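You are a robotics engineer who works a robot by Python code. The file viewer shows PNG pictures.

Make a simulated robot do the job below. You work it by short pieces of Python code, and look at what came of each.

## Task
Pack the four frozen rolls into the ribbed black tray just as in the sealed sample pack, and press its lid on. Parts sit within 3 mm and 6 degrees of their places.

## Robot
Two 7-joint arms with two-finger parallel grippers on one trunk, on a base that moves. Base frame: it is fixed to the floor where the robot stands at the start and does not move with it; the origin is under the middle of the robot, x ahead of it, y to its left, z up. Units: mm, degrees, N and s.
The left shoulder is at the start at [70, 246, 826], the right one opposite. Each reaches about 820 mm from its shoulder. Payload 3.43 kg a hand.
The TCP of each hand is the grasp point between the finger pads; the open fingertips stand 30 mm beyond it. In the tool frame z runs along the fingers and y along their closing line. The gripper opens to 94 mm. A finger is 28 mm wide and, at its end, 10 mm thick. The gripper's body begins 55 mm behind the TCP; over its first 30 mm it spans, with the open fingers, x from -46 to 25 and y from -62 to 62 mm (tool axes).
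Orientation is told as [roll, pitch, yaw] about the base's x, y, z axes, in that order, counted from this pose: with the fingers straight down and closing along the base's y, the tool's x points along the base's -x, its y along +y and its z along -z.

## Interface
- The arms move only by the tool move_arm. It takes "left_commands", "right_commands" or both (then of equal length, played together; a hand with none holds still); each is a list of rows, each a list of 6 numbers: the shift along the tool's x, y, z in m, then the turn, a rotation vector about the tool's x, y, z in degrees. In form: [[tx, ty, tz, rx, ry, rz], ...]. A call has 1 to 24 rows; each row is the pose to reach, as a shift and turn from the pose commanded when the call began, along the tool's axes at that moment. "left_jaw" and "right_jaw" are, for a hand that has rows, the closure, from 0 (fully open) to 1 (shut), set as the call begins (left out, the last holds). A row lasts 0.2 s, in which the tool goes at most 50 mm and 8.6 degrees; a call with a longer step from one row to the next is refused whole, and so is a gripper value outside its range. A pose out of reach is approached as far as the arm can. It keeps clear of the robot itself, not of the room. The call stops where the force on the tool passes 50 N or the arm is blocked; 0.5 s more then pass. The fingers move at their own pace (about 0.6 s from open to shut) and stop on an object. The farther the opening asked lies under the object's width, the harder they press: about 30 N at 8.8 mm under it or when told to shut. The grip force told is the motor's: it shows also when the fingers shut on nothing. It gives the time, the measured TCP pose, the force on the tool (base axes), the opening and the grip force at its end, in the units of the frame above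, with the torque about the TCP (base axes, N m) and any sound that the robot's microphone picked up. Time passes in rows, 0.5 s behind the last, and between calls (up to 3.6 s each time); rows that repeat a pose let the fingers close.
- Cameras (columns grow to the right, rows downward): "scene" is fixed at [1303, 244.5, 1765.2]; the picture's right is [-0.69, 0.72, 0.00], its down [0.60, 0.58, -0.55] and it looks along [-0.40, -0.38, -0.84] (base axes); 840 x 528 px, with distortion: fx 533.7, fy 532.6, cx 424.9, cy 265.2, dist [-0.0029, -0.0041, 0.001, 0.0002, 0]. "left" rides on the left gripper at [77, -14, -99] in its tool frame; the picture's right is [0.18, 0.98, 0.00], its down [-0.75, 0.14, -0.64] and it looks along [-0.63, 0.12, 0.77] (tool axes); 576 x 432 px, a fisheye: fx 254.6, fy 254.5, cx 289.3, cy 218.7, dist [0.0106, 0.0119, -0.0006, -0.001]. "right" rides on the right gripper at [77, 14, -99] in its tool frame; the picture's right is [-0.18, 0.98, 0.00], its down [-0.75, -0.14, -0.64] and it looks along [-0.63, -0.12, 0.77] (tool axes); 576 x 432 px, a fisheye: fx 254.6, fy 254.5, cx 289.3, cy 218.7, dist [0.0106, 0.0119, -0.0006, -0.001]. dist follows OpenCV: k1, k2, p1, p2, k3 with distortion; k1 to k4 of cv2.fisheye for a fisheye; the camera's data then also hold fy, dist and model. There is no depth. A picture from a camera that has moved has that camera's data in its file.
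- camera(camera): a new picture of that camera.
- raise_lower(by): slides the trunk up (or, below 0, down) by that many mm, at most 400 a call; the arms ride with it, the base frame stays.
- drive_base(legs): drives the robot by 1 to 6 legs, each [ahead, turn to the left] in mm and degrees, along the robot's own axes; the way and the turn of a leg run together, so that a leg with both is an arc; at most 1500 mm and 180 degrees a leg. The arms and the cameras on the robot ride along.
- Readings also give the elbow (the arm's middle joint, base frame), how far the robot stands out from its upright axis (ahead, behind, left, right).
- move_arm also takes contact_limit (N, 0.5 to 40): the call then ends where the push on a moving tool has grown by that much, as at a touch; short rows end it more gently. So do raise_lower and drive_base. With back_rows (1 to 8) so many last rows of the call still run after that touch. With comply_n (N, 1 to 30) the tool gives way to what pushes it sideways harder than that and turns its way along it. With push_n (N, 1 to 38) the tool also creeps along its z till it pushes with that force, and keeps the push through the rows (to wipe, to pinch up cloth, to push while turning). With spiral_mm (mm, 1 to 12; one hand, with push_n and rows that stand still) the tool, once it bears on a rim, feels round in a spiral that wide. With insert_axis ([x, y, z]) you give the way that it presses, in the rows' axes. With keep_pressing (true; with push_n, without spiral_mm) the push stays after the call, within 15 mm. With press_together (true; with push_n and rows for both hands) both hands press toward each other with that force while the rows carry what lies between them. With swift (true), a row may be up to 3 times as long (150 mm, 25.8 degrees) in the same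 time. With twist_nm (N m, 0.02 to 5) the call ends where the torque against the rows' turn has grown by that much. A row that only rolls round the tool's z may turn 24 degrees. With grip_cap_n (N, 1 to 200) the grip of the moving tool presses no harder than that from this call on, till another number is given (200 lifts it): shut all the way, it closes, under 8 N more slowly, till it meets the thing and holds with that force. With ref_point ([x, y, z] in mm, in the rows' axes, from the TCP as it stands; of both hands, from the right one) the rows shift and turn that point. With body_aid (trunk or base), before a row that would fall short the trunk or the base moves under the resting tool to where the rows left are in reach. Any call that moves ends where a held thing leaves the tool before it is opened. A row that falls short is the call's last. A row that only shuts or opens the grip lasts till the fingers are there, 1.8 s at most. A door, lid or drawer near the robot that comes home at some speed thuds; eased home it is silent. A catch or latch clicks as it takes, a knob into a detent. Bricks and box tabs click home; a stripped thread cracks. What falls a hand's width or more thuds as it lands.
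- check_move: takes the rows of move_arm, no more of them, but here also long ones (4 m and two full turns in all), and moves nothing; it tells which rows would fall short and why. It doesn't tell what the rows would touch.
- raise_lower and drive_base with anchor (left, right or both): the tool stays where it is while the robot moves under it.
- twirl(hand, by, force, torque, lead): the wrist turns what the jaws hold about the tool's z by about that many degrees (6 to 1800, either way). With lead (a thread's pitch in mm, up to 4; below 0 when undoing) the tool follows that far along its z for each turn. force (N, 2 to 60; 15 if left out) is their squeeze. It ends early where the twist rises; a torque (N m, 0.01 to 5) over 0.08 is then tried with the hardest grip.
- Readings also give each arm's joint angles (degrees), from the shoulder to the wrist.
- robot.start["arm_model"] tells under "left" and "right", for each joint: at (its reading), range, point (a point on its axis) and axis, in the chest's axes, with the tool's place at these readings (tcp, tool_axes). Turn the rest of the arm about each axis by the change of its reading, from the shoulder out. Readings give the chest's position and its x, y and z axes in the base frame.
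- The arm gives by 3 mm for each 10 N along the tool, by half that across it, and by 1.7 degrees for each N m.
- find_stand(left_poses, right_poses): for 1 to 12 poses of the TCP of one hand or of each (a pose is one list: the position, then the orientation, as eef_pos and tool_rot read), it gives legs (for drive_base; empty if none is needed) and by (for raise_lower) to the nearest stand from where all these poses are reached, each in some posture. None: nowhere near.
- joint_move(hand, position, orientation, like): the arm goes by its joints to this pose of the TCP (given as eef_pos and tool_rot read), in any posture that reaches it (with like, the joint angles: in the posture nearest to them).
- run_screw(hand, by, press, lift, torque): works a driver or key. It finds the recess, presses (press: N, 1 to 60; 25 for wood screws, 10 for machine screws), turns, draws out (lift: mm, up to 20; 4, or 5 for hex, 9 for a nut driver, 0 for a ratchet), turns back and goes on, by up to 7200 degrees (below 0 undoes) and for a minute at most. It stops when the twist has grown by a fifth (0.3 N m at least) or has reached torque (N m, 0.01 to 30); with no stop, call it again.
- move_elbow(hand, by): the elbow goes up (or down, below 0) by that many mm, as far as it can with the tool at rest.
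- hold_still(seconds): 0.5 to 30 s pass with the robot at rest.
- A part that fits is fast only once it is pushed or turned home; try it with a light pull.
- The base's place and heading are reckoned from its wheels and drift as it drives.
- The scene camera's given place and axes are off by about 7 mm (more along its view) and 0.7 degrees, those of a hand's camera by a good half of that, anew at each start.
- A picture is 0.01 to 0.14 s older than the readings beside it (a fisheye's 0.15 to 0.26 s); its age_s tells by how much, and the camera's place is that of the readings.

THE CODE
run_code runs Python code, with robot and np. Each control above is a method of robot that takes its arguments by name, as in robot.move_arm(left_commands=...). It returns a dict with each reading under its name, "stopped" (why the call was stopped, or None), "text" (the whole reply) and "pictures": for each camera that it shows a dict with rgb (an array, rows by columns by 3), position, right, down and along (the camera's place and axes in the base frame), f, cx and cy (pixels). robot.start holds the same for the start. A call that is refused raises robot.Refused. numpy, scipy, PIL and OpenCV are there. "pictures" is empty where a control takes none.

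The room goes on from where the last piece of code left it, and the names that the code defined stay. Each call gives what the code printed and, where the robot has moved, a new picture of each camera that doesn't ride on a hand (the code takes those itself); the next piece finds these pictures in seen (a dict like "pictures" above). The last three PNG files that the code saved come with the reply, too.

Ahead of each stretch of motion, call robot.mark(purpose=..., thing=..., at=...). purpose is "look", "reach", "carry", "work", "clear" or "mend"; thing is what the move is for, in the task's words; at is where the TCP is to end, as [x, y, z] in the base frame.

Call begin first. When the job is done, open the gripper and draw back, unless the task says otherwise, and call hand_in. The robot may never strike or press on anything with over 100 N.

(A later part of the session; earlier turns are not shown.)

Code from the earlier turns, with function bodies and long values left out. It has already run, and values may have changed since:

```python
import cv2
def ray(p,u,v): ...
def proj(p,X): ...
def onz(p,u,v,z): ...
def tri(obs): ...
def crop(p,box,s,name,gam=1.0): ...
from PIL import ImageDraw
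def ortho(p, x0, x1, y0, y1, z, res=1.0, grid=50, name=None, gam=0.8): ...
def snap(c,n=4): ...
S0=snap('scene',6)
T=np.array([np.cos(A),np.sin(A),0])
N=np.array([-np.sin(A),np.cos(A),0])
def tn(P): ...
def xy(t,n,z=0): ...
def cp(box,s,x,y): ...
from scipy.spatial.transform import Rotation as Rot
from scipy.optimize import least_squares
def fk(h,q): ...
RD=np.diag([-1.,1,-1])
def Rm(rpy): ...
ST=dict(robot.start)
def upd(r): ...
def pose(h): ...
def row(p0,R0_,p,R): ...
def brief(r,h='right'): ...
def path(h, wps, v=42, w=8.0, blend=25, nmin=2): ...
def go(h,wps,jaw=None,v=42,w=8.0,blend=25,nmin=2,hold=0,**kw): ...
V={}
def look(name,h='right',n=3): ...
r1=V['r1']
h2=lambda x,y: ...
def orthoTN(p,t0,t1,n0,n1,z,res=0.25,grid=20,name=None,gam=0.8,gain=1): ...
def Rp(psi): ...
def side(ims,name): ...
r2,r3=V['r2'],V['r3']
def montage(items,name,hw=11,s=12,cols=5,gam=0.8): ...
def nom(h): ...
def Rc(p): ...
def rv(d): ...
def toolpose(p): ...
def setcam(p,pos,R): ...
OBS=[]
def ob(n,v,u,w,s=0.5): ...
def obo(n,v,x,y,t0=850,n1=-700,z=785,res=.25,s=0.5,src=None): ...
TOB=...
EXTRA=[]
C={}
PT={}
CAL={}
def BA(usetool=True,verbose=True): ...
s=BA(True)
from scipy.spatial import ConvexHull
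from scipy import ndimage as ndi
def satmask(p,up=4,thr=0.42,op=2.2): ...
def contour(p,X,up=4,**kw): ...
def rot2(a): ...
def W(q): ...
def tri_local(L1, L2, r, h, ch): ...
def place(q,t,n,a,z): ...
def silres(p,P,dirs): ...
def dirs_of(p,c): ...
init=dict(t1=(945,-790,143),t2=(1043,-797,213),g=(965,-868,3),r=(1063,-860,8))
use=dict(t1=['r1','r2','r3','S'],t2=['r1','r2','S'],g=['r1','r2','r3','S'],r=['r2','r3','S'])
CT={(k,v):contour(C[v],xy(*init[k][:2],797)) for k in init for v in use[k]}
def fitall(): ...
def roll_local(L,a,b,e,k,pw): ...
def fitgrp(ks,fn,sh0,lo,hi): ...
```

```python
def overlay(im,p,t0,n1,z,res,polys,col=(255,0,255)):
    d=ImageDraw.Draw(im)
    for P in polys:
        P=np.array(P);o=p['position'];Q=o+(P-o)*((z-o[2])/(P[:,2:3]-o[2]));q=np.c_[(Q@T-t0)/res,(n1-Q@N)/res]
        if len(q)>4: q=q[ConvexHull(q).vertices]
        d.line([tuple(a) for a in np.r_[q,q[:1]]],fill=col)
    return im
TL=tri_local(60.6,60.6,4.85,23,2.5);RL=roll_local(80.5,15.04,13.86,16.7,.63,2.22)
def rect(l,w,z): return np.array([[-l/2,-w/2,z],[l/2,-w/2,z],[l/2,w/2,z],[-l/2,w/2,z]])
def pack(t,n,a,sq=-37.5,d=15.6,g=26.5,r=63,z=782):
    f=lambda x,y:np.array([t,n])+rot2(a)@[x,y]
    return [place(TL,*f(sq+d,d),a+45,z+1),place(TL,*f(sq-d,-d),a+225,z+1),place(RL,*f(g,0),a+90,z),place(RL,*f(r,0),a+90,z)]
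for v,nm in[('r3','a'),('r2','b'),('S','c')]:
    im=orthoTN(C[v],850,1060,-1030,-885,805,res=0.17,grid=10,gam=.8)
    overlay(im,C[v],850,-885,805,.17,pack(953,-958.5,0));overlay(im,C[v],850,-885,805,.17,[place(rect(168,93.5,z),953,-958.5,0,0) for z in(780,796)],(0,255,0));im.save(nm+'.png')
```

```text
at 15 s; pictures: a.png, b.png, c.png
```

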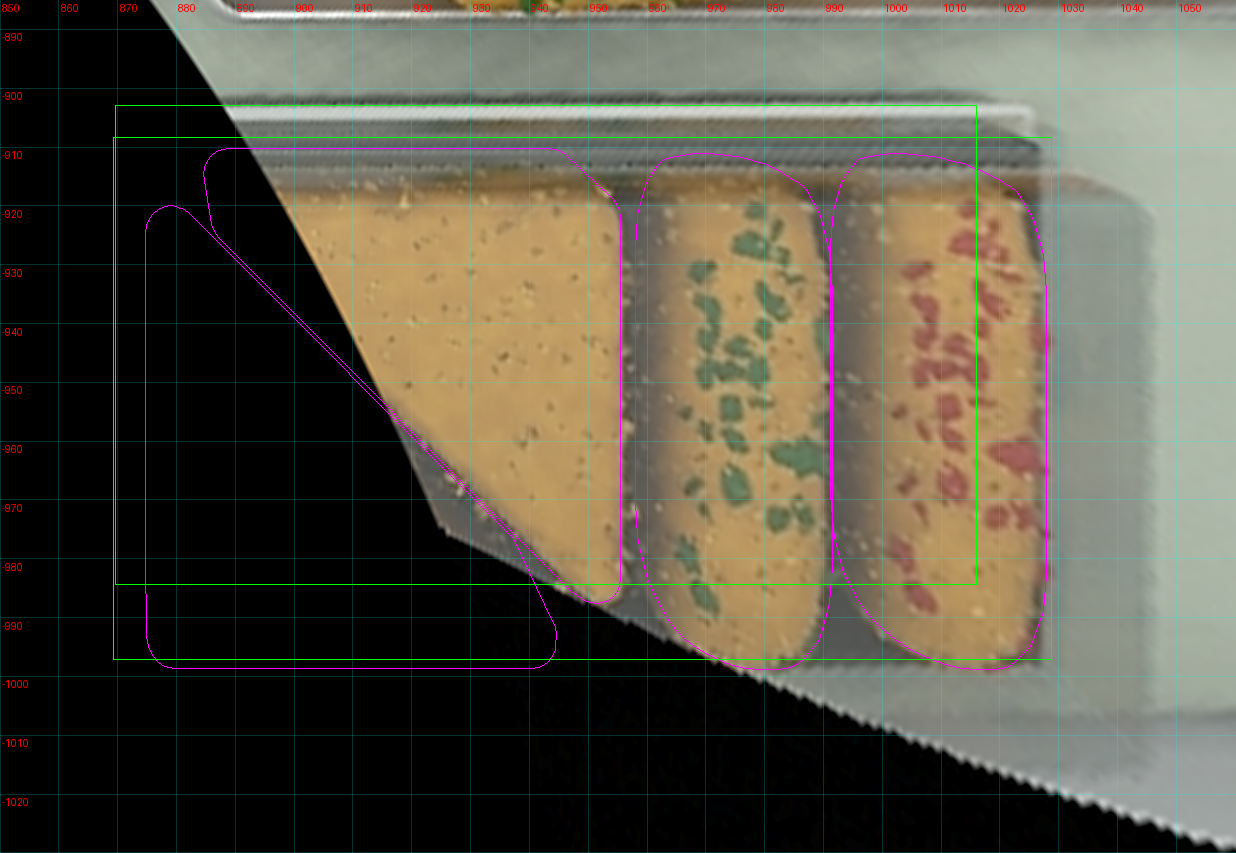

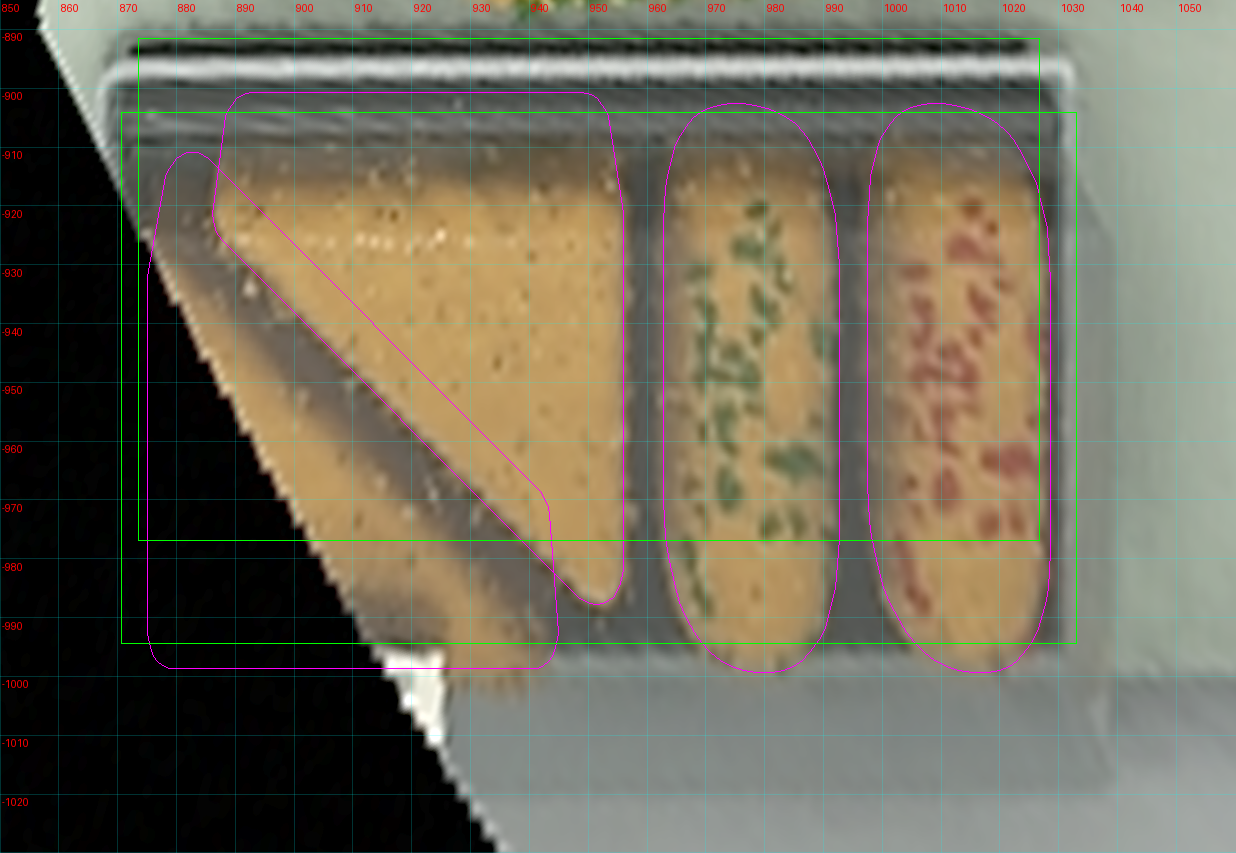

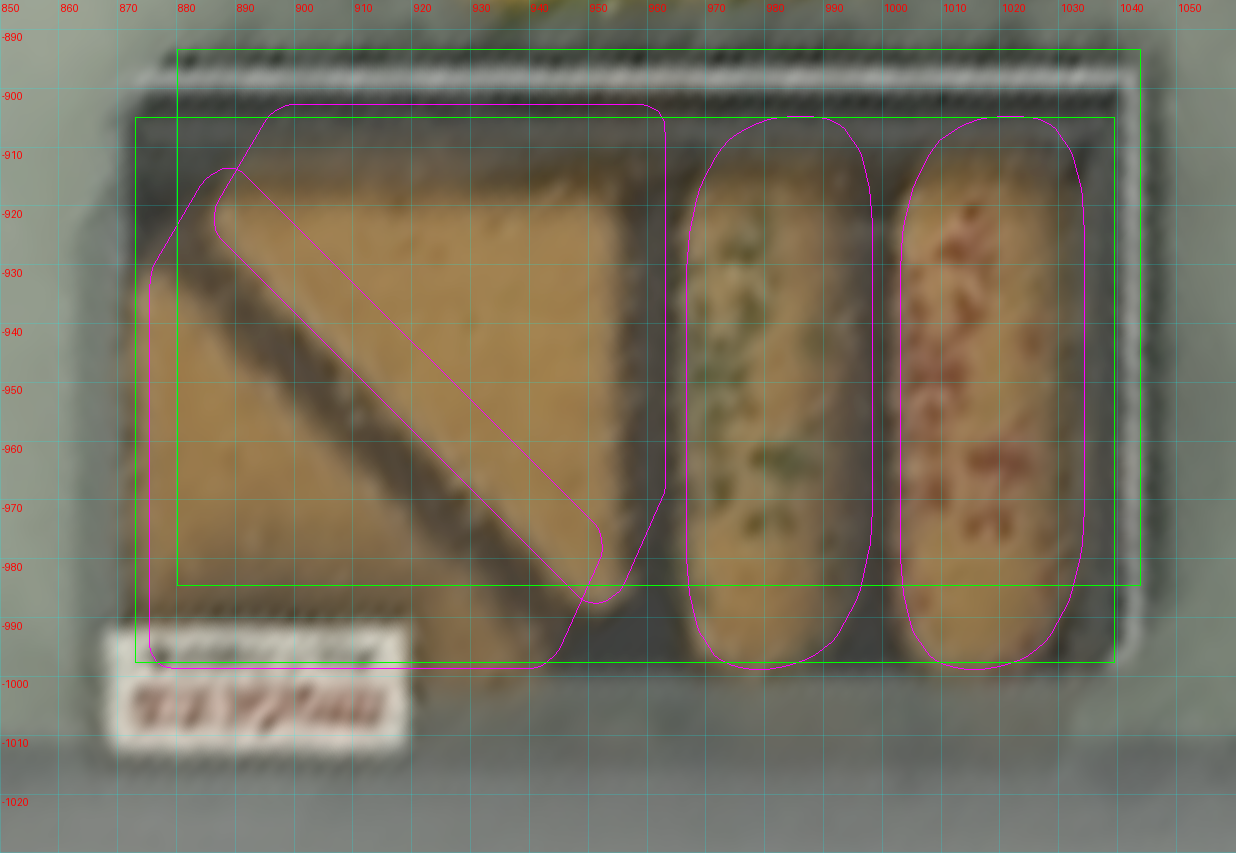

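```python
def cal(v):
    p=V[v];t,R=toolpose(p);c,Cn=CAL[p['hand']];C[v]=setcam(p,t+R@c,R@Cn);C[v]['tcp']=t;C[v]['Rt']=R;return C[v]
def sync(v):
    ST['right_eef_pos']=list(C[v]['tcp']);ST['right_tool_rot']=list(Rot.from_matrix(C[v]['Rt']@RD).as_euler('xyz',degrees=True))
def see(v):
    look(v);cal(v);sync(v);print(v,'tcp',tn(C[v]['tcp']),'rot',np.array(ST['right_tool_rot'])-[0,0,18.8]);return C[v]
def J(g): return 1-g/94.1
# finger profile
pt=setcam(r1,*CAL['right'])
for u,v in [(730,298),(750,295),(764,302),(778,322),(793,343),(818,348),(840,382),(900,474)]:
    o,d=ray(pt,*h2(u,v));print(o+d*(13.4-o[0])/d[0])
sync('r3')
G=xy(939.1,-783.9,827)
robot.mark(purpose='reach',thing='first triangular roll',at=list(G))
go('right',[(G+[0,0,22],Rp(54.7)),(G,Rp(54.7))],jaw=J(68),v=16,blend=12)
p=see('r4')
def draw(p,polys,name,box=(138,60,438,300),s=4,gam=.8,col=(255,0,255)):
    im=crop(p,box,s,name,gam);d=ImageDraw.Draw(im)
    for P in polys:
        P=np.array(P)
        if len(P)>4:
            D=P-p['position'];q=np.c_[D@p['right'],D@p['down']]/(D@p['along'])[:,None];P=P[ConvexHull(q).vertices]
        P=np.vstack([np.linspace(a,b,12) for a,b in zip(P,np.roll(P,-1,0))]);q=(proj(p,P)+.5-box[:2])*s
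        d.line([tuple(a) for a in q],fill=col)
    im.save(name)
draw(p,[place(TL,944.9,-788,144.7,783)],'a.png')
```

```text
[13.4 47.4 30.2]
[13.4 53.2 30.6]
[13.4 55.6 25.5]
[13.4 55.5 14. ]
[13.4 55.7  3.6]
[13.4 60.6  0.2]
[ 13.4  60.2 -13.3]
[ 13.4  60.4 -40.5]
t 16.3 stop None pos [1143.9, -438.9, 837.3] rot [-1.8, 0.2, 73.1] F [-5.5, -5.4, 22.6] M [-0.29, -0.65, -0.16] gap 67.5 grip 0.0 q [146.4, 96.7, 29.0, 107.5, -65.3, -103.8, -23.3] elbow [813.0, -508.5, 1046.7]
  > right joints allow a turn about the tool's z of: [190.0, -150.0]
r4 tcp [ 940.3 -784.2  837.5] rot [-1.9  0.2 54.3]
at 16 s; pictures: scene, r4.png, a.png
```

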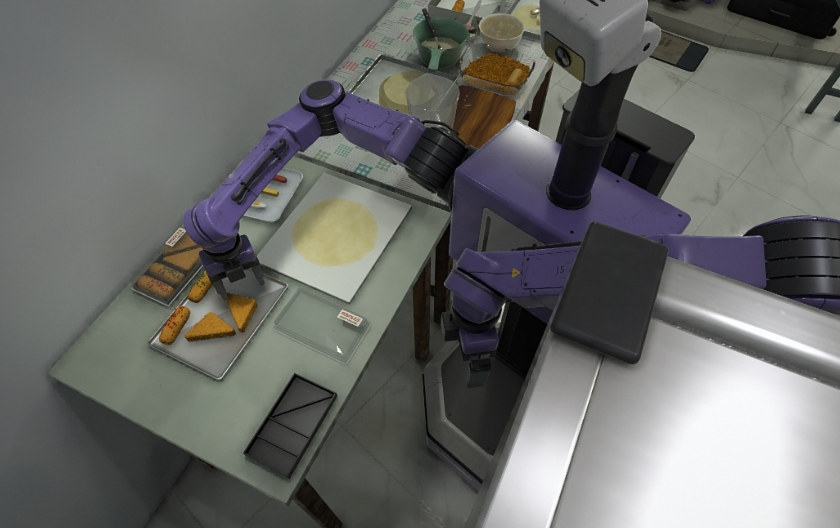

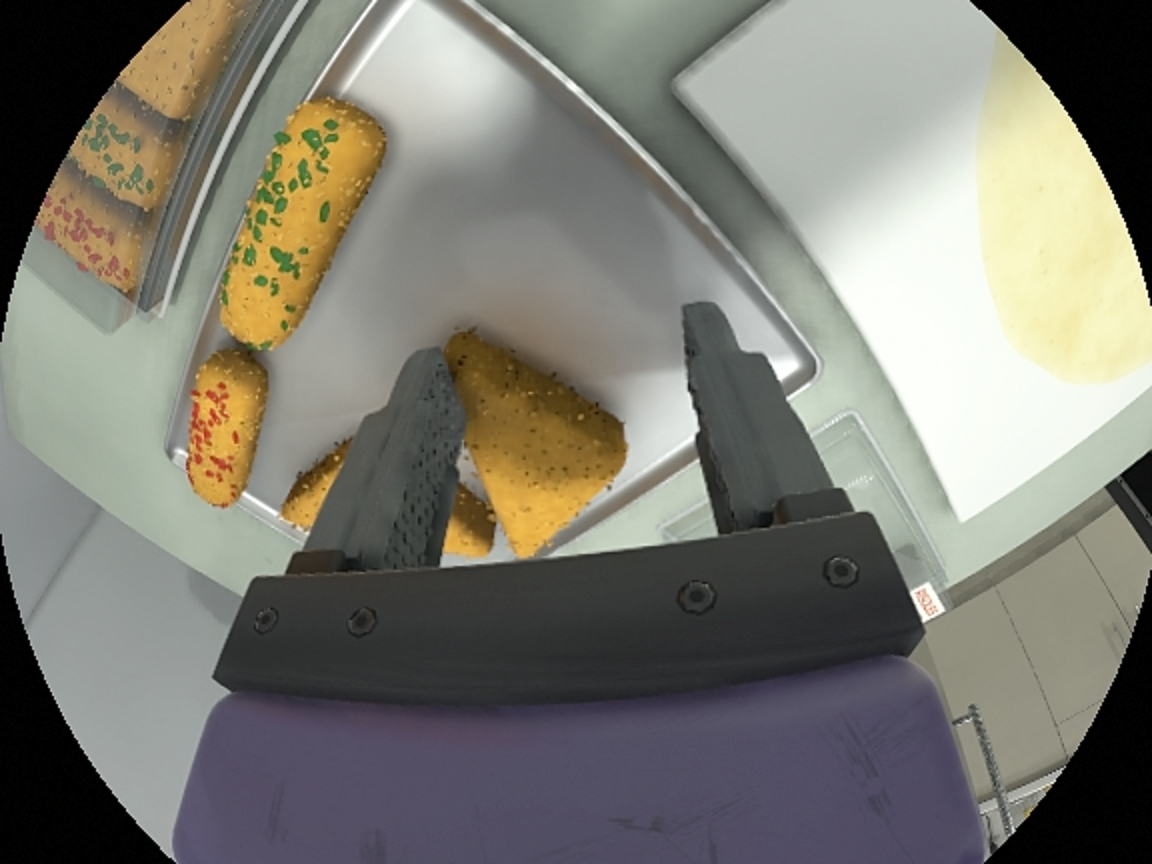

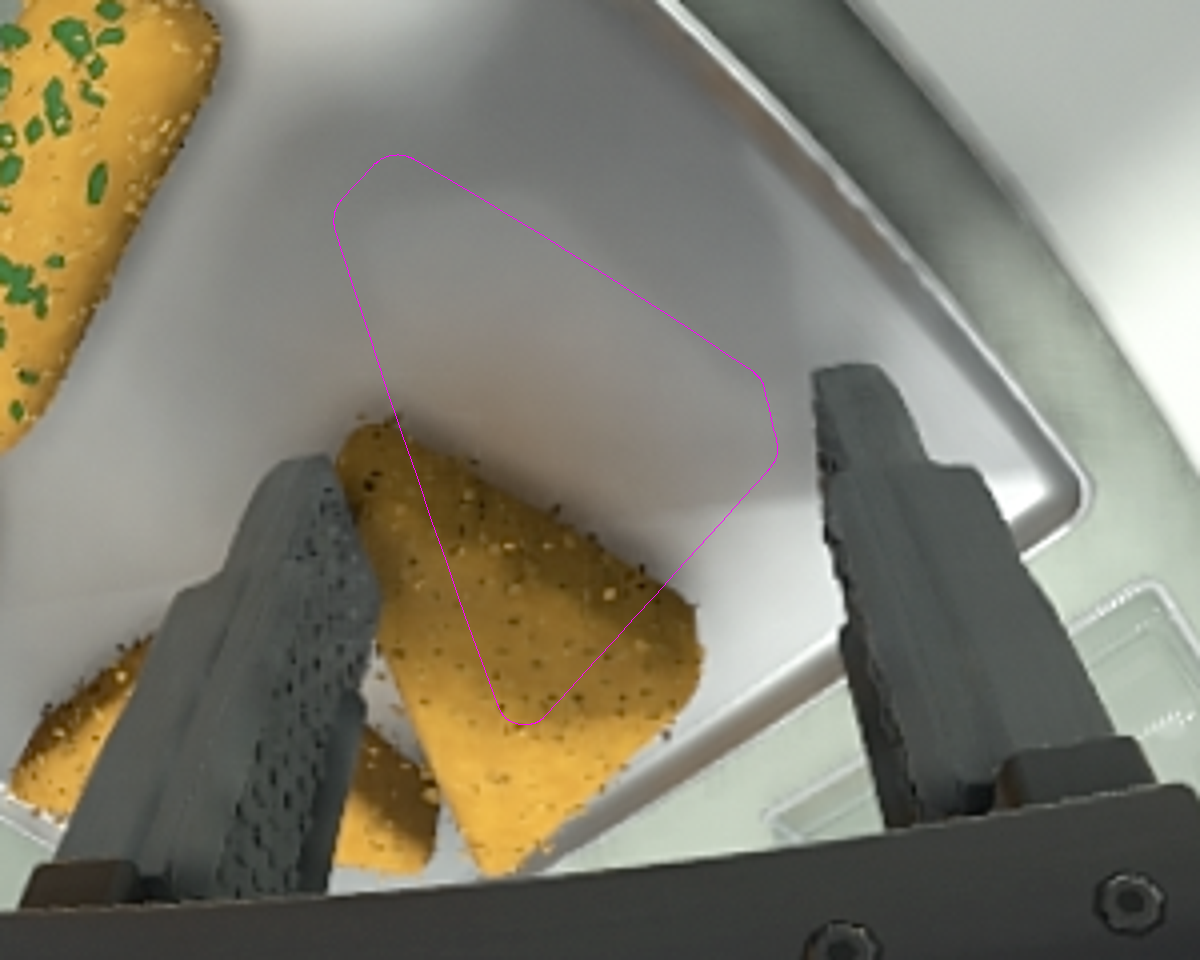

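```python
def scene(n=3):
    q=snap('scene',n);c=dict(C['S']);c['rgb']=q['rgb'];return c
S1=scene()
side([orthoTN(q,870,1130,-920,-690,805,res=0.4,grid=20) for q in(C['S'],S1)],'b.png')
orthoTN(C['r4'],870,1130,-920,-690,805,res=0.22,grid=20,name='c.png')
montage([(n,p,*proj(p,PT[n])[0]) for n in ['g1','g2','g3','g4','g5','g6','g7','d1','d2','d3','d4','board','boardb','lab1','lab2','lab4']]+[('fL',p,220,173.5),('fR',p,340.5,152),('fL2',p,233,210)],'a.png')
```

```text
at 17 s; pictures: b.png, c.png, a.png
```

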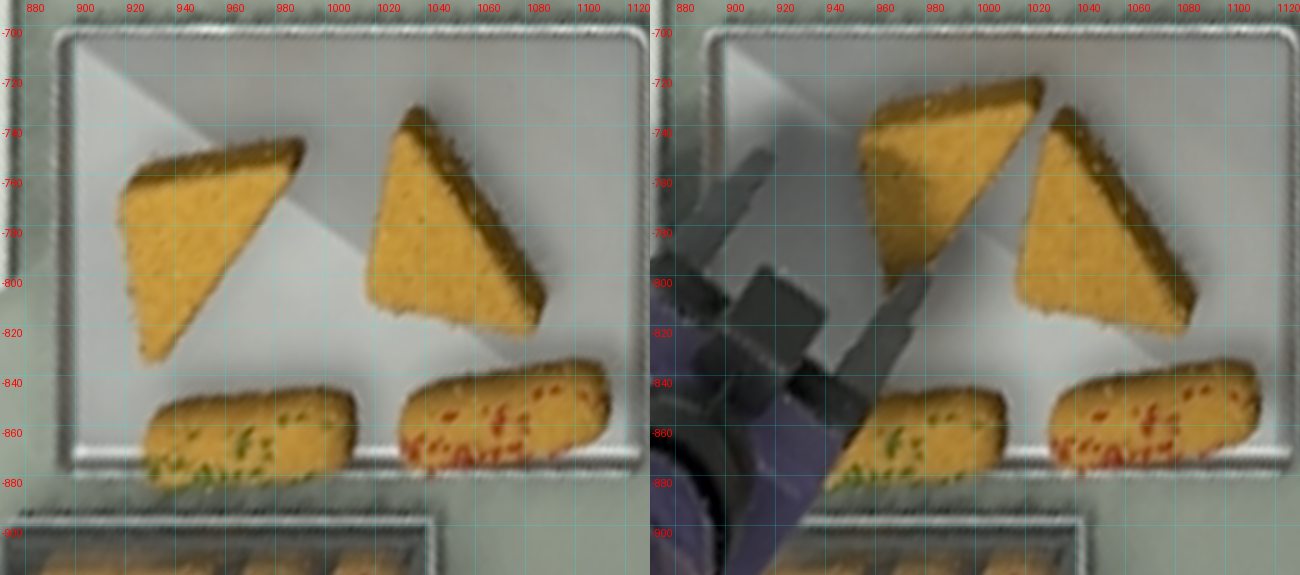

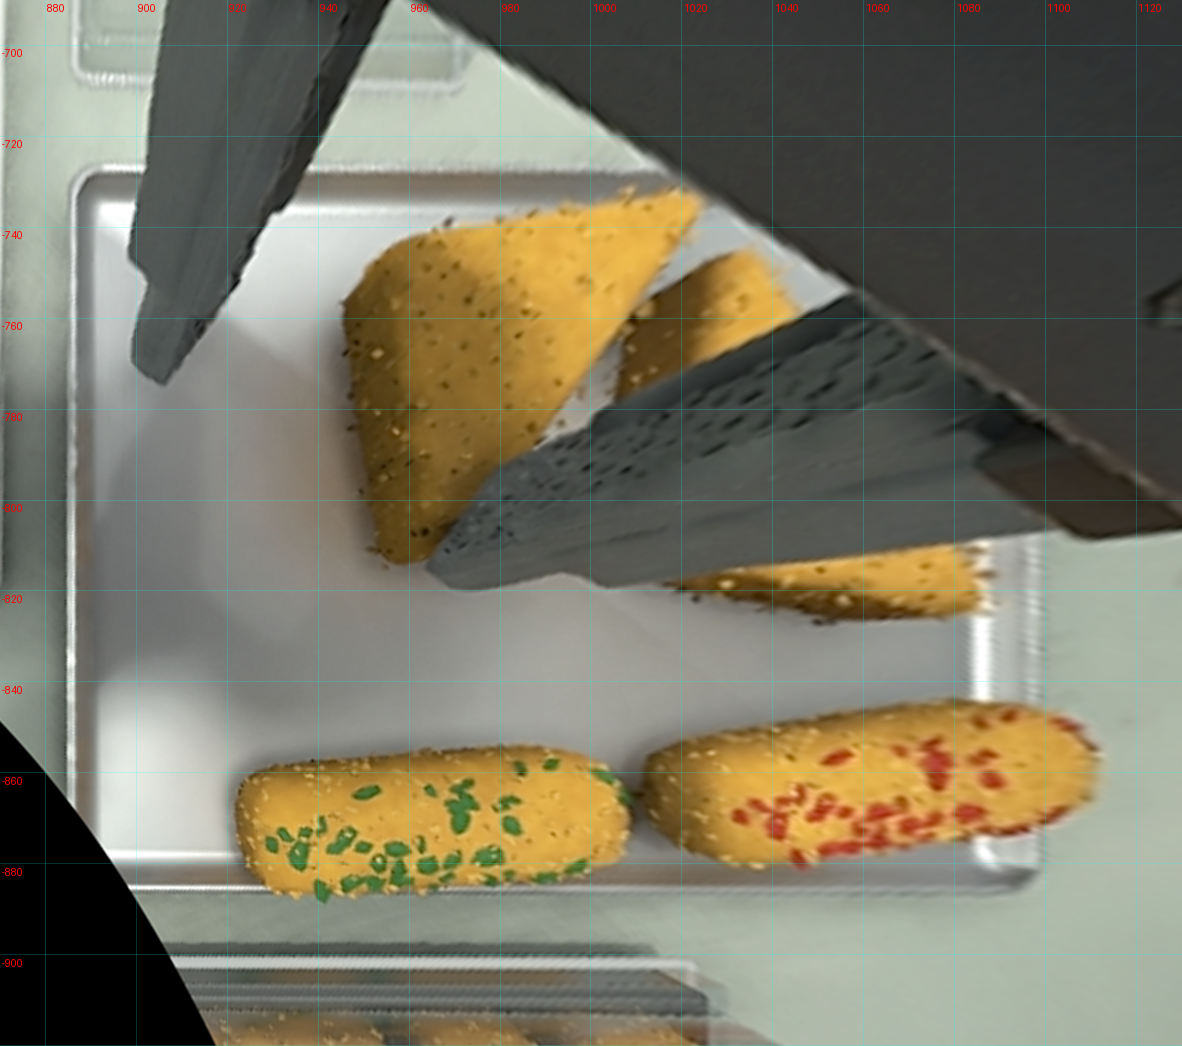

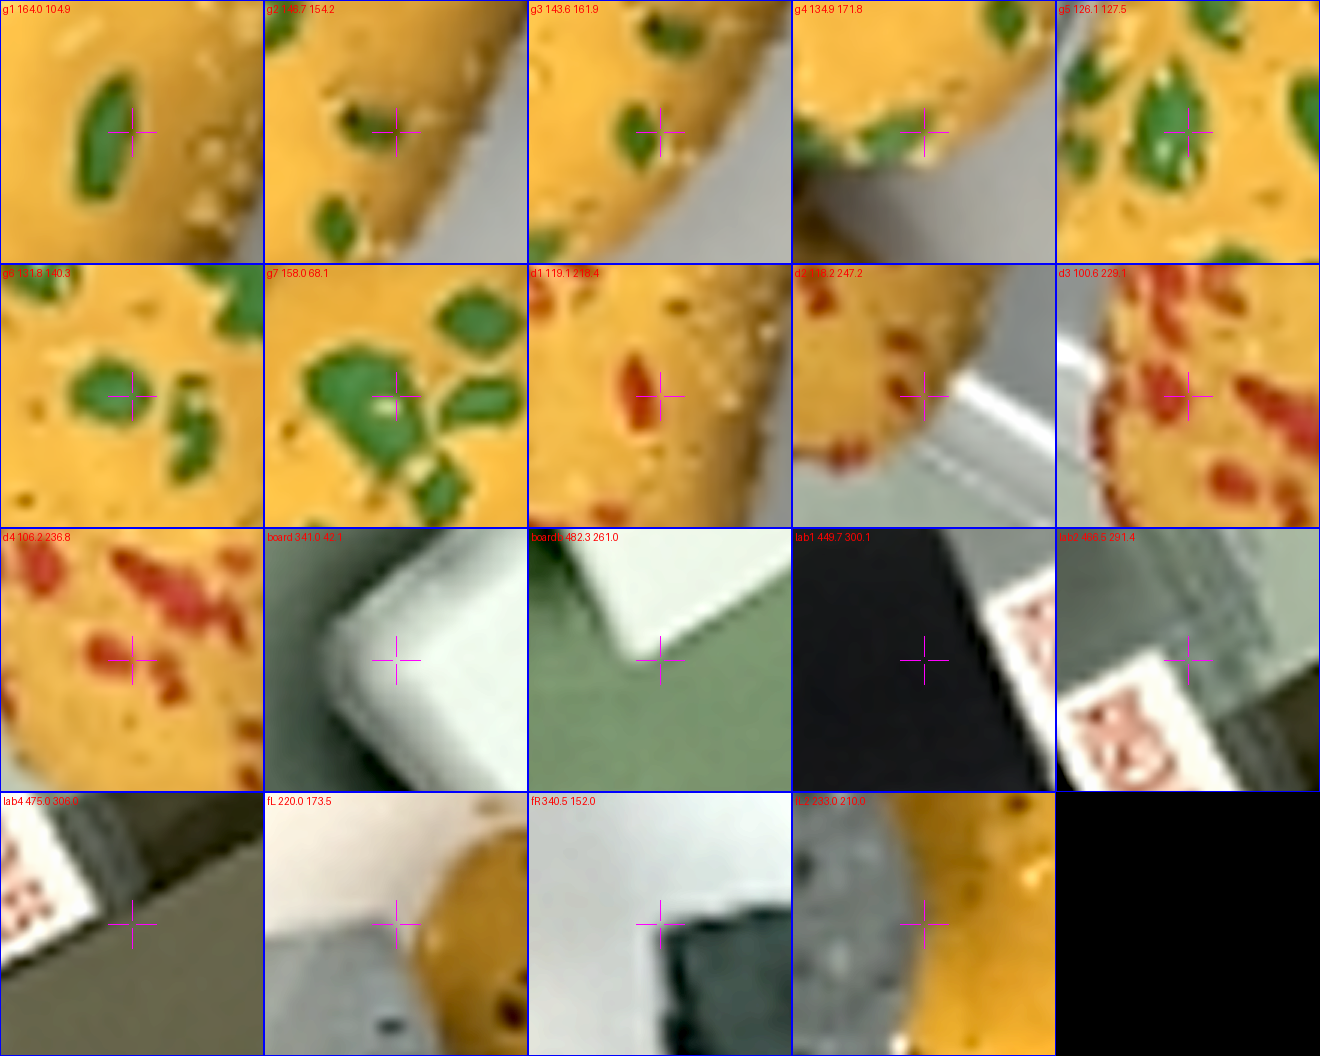

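```python
def obd(v,n,du,dv,s=.5):
    u,w=proj(C[v],PT[n])[0];ob(n,v,u+du,w+dv,s)
for n,du,dv in [('g1',-2.3,.4),('g2',-2.1,-.3),('g3',-2,.3),('g4',-2.2,.3),('g5',-1.8,-.4),('g6',-1.9,-.3),('g7',-2.3,.5),('d1',-2,-.1),('d2',-2,-.4),('d3',-2,-.3),('d4',-2,-.4),('boardb',-2.4,.8),('lab2',-2.5,-1),('lab4',-2.6,-1)]: obd('r4',n,du,dv)
TOB+=[('right','f1',-1,67.5,219.6,172.8,.6),('right','f1',1,67.5,340.3,152,.6)]
s=BA(True,False)
def fitone(q,x0,obs,z=783,fz=False):
    def f(x):
        P=place(q,*x[:3],x[3]);return np.concatenate([silres(p,P,d) for p,d in obs]+[[(x[3]-z)*(0.1 if fz else 100)]])
    s=least_squares(f,np.r_[x0,z],loss='cauchy',f_scale=.7);print('fit',s.x,'inl',np.mean(np.abs(s.fun)<1).round(2));return s.x
xt=fitgrp(['t1','t2'],tri_local,[60,60,5,22,3],[50,50,4,15,1],[70,70,9,30,4.5])
p=C['r4'];x=fitone(TL,[981,-762,144.7],[(q,dirs_of(q,contour(q,xy(981,-762,800)))) for q in(p,S1)])
def trigrasp(x,z): return xy(*(x[:2]+rot2(x[2])@[7.15,0]),z)
ST['right_eef_pos']=list(G);ST['right_tool_rot']=[0,0,54.7+18.8]
G2=trigrasp(x,828.5)
robot.mark(purpose='mend',thing='first triangular roll',at=list(G2))
go('right',[(G+[0,0,26],Rp(54.7)),(G2+[0,0,22],Rp(x[2]-90))],v=22,blend=8)
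p=see('r5');draw(p,[place(TL,*x),place(TL,*xt[3:6],783)],'a.png')
```

```text
cost 28.2 n 109
he right [2.95, -2.77, 6.29, -0.3, 0.27, 0.18] sd [0.39, 0.59, 0.7, 0.16, 0.15, 0.1]
left [2.82, -2.55, -6.01, 0.27, 0.22, -0.42] scene [-2.81, 2.71, 5.45, 0.42, -0.09, -0.23] tool [ 13.4  29.8 -13.4  30.   24.1  38.7 -62.6  21.2]
r1 rms 0.27 [] [0.31, 0.33, -0.02, -0.05, -0.07, 0.03]
l1 rms 0.24 [] [0.06, -0.07, -0.0, -0.01, 0.01, -0.01]
r2 rms 0.24 [] [-0.61, -0.24, -0.33, -0.03, 0.04, 0.0]
r3 rms 0.39 [] [1.03, -0.39, 0.27, 0.08, 0.02, 0.12]
S rms 0.22 [] 
r4 rms 0.14 [] [-0.66, 0.36, 0.05, -0.05, -0.02, -0.14]
[[ 945.7 -788.3  144.7]
 [1045.2 -792.3  213.8]] shape [61.07, 60.7, 4.67, 20.85, 1.64] z0 784.8932623735892 0.4275061613142299
fit [ 982.4 -762.3  144.   783. ] inl 0.59
t 18.1 stop None pos [1169.2, -402.1, 850.0] rot [0.0, 0.2, 72.9] F [-0.6, 0.0, 0.2] M [0.03, 0.03, 0.0] gap 67.9 grip 0.1 q [143.2, 81.9, 27.1, 105.7, -58.2, -94.1, -21.7] elbow [855.9, -503.3, 1104.1]
  > right joints allow a turn about the tool's z of: [290.0, -150.0]
r5 tcp [ 977.3 -758.   850.3] rot [-0.   0.2 54.1]
at 18 s; pictures: scene, r5.png, a.png
```

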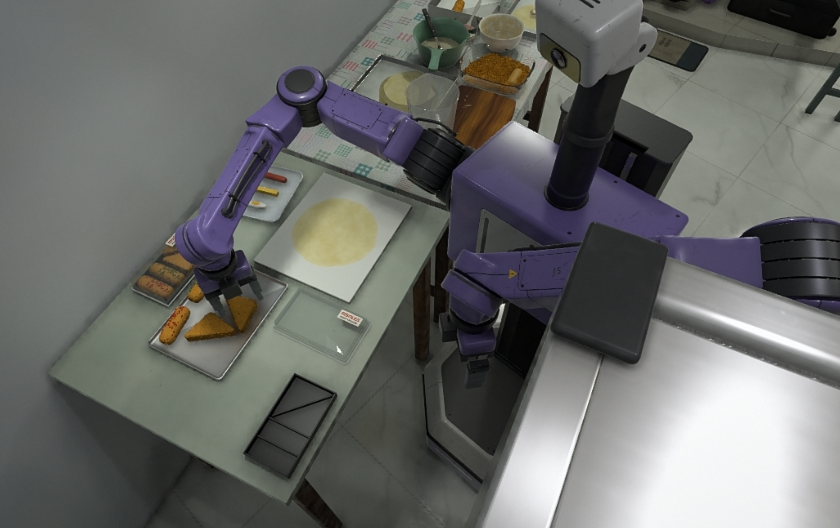

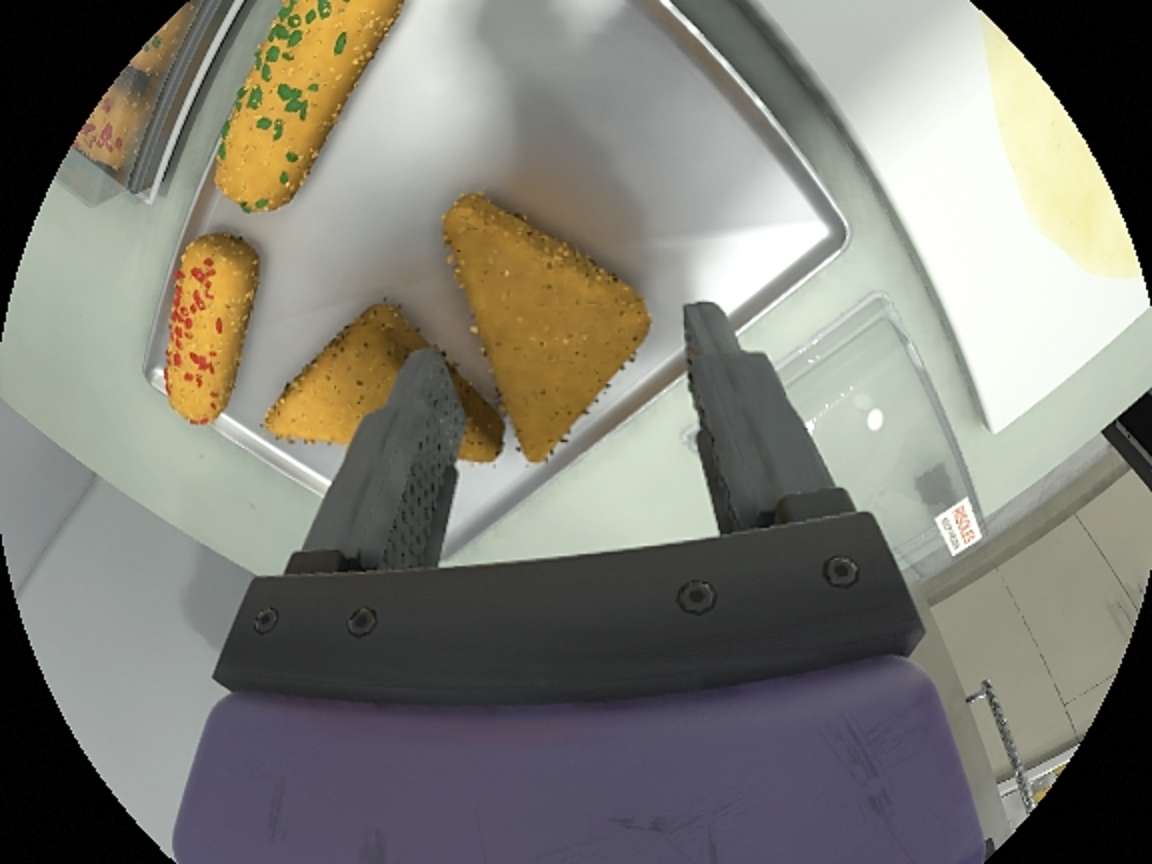

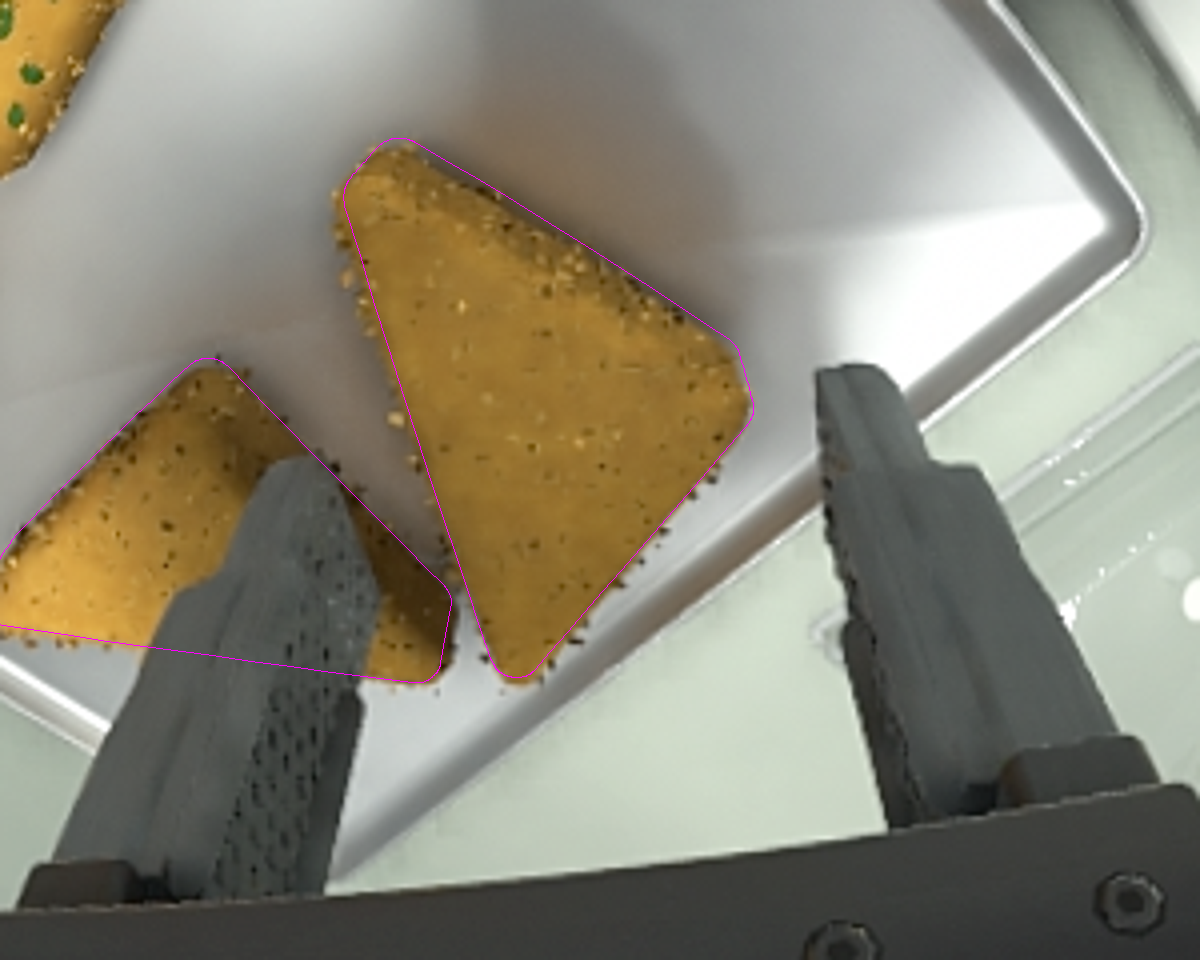

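```python
TL=tri_local(60.8,60.8,4.75,22,2.0)
x=fitone(TL,x[:3],[(p,dirs_of(p,contour(p,xy(981,-762,800))))],z=784.5,fz=True)
G2=trigrasp(x,828.5);print(tn(G2))
robot.mark(purpose='reach',thing='first triangular roll',at=list(G2))
r=go('right',[(G2,Rp(x[2]-90))],jaw=J(64),v=10,contact_limit=6)
p=see('r6');draw(p,[place(TL,*x)],'a.png')
```

```text
fit [ 982.9 -762.7  145.   785.3] inl 0.69
[ 977.1 -758.6  828.5]
t 19.7 stop None pos [1168.8, -402.5, 828.9] rot [0.0, -0.1, 73.9] F [-0.2, -0.8, -0.2] M [0.02, -0.02, 0.0] gap 64.0 grip 0.0 q [140.3, 80.9, 26.3, 105.1, -60.4, -89.2, -24.7] elbow [858.6, -498.6, 1102.8]
  > right joints allow a turn about the tool's z of: [290.0, -150.0]
r6 tcp [ 975.5 -757.8  828.8] rot [ 0.  -0.  55.1]
at 20 s; pictures: scene, r6.png, a.png
```

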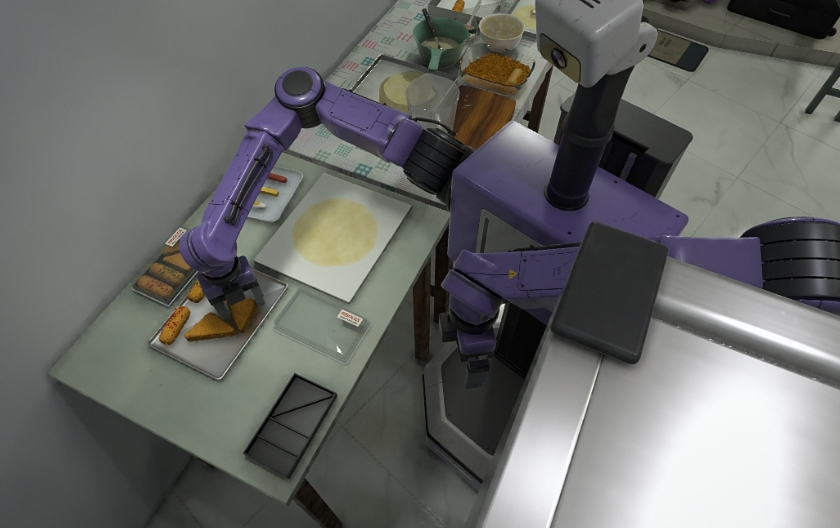

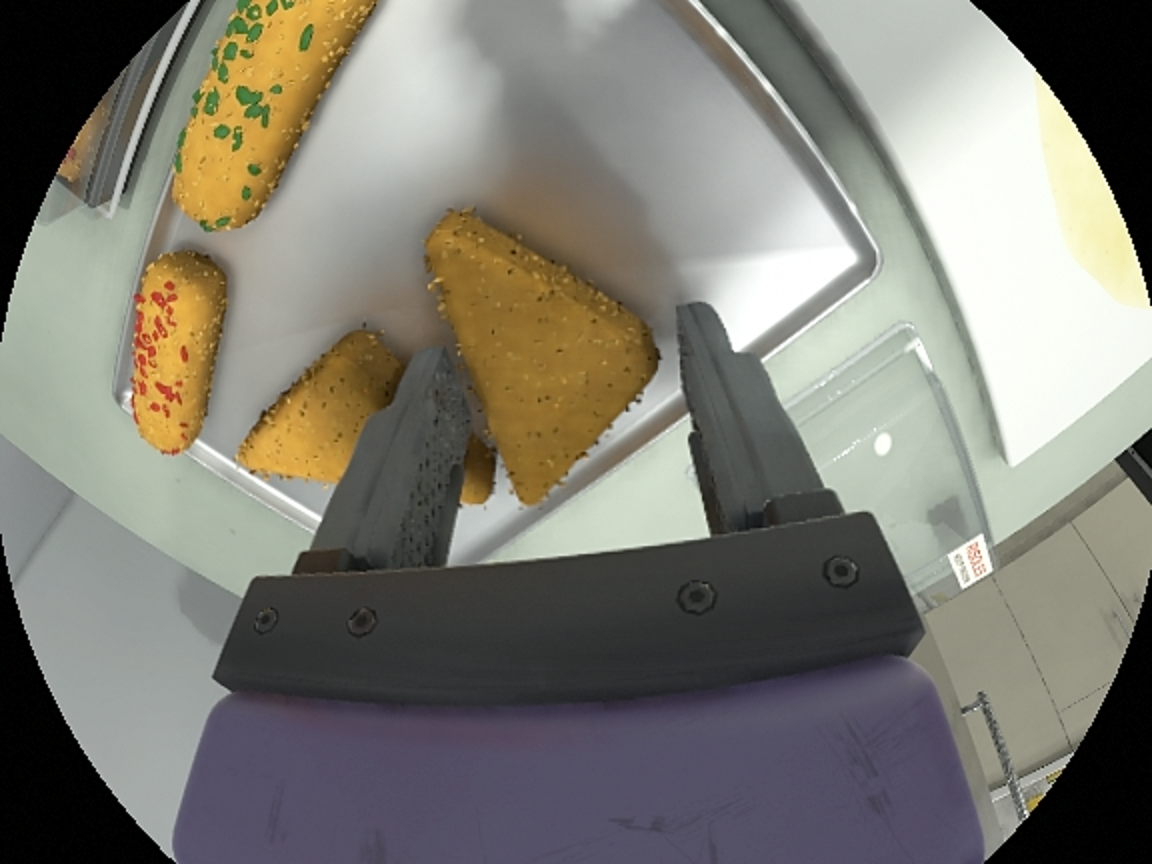

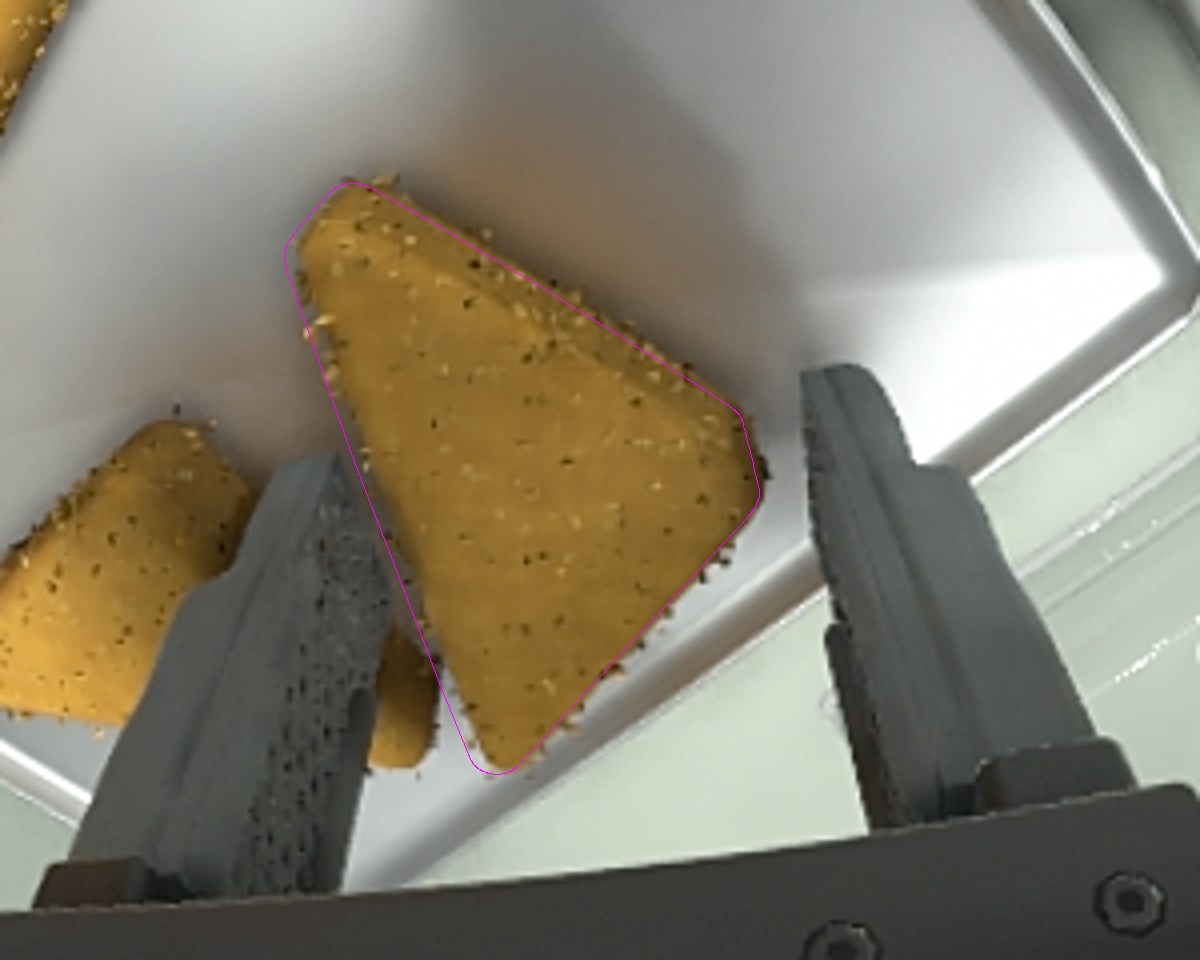

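```python
def grip(jaw,cap=None,n=1):
    kw={} if cap is None else dict(grip_cap_n=cap)
    r=robot.move_arm(right_commands=[[0]*6]*n,right_jaw=float(jaw),**kw);upd(r);brief(r);return r
r=grip(1,12);p=see('r7');draw(p,[place(TL,*x)],'a.png')
```

```text
t 20.9 stop None pos [1168.5, -402.3, 828.4] rot [0.0, -0.1, 73.9] F [0.2, 0.3, 0.6] M [-0.02, -0.01, 0.01] gap 52.4 grip 11.0 q [140.3, 81.0, 26.2, 105.2, -60.5, -89.2, -24.7] elbow [858.6, -498.6, 1102.8]
  > right joints allow a turn about the tool's z of: [290.0, -150.0]
r7 tcp [ 975.2 -757.6  828.3] rot [ 0.  -0.  55.1]
at 21 s; pictures: scene, r7.png, a.png
```

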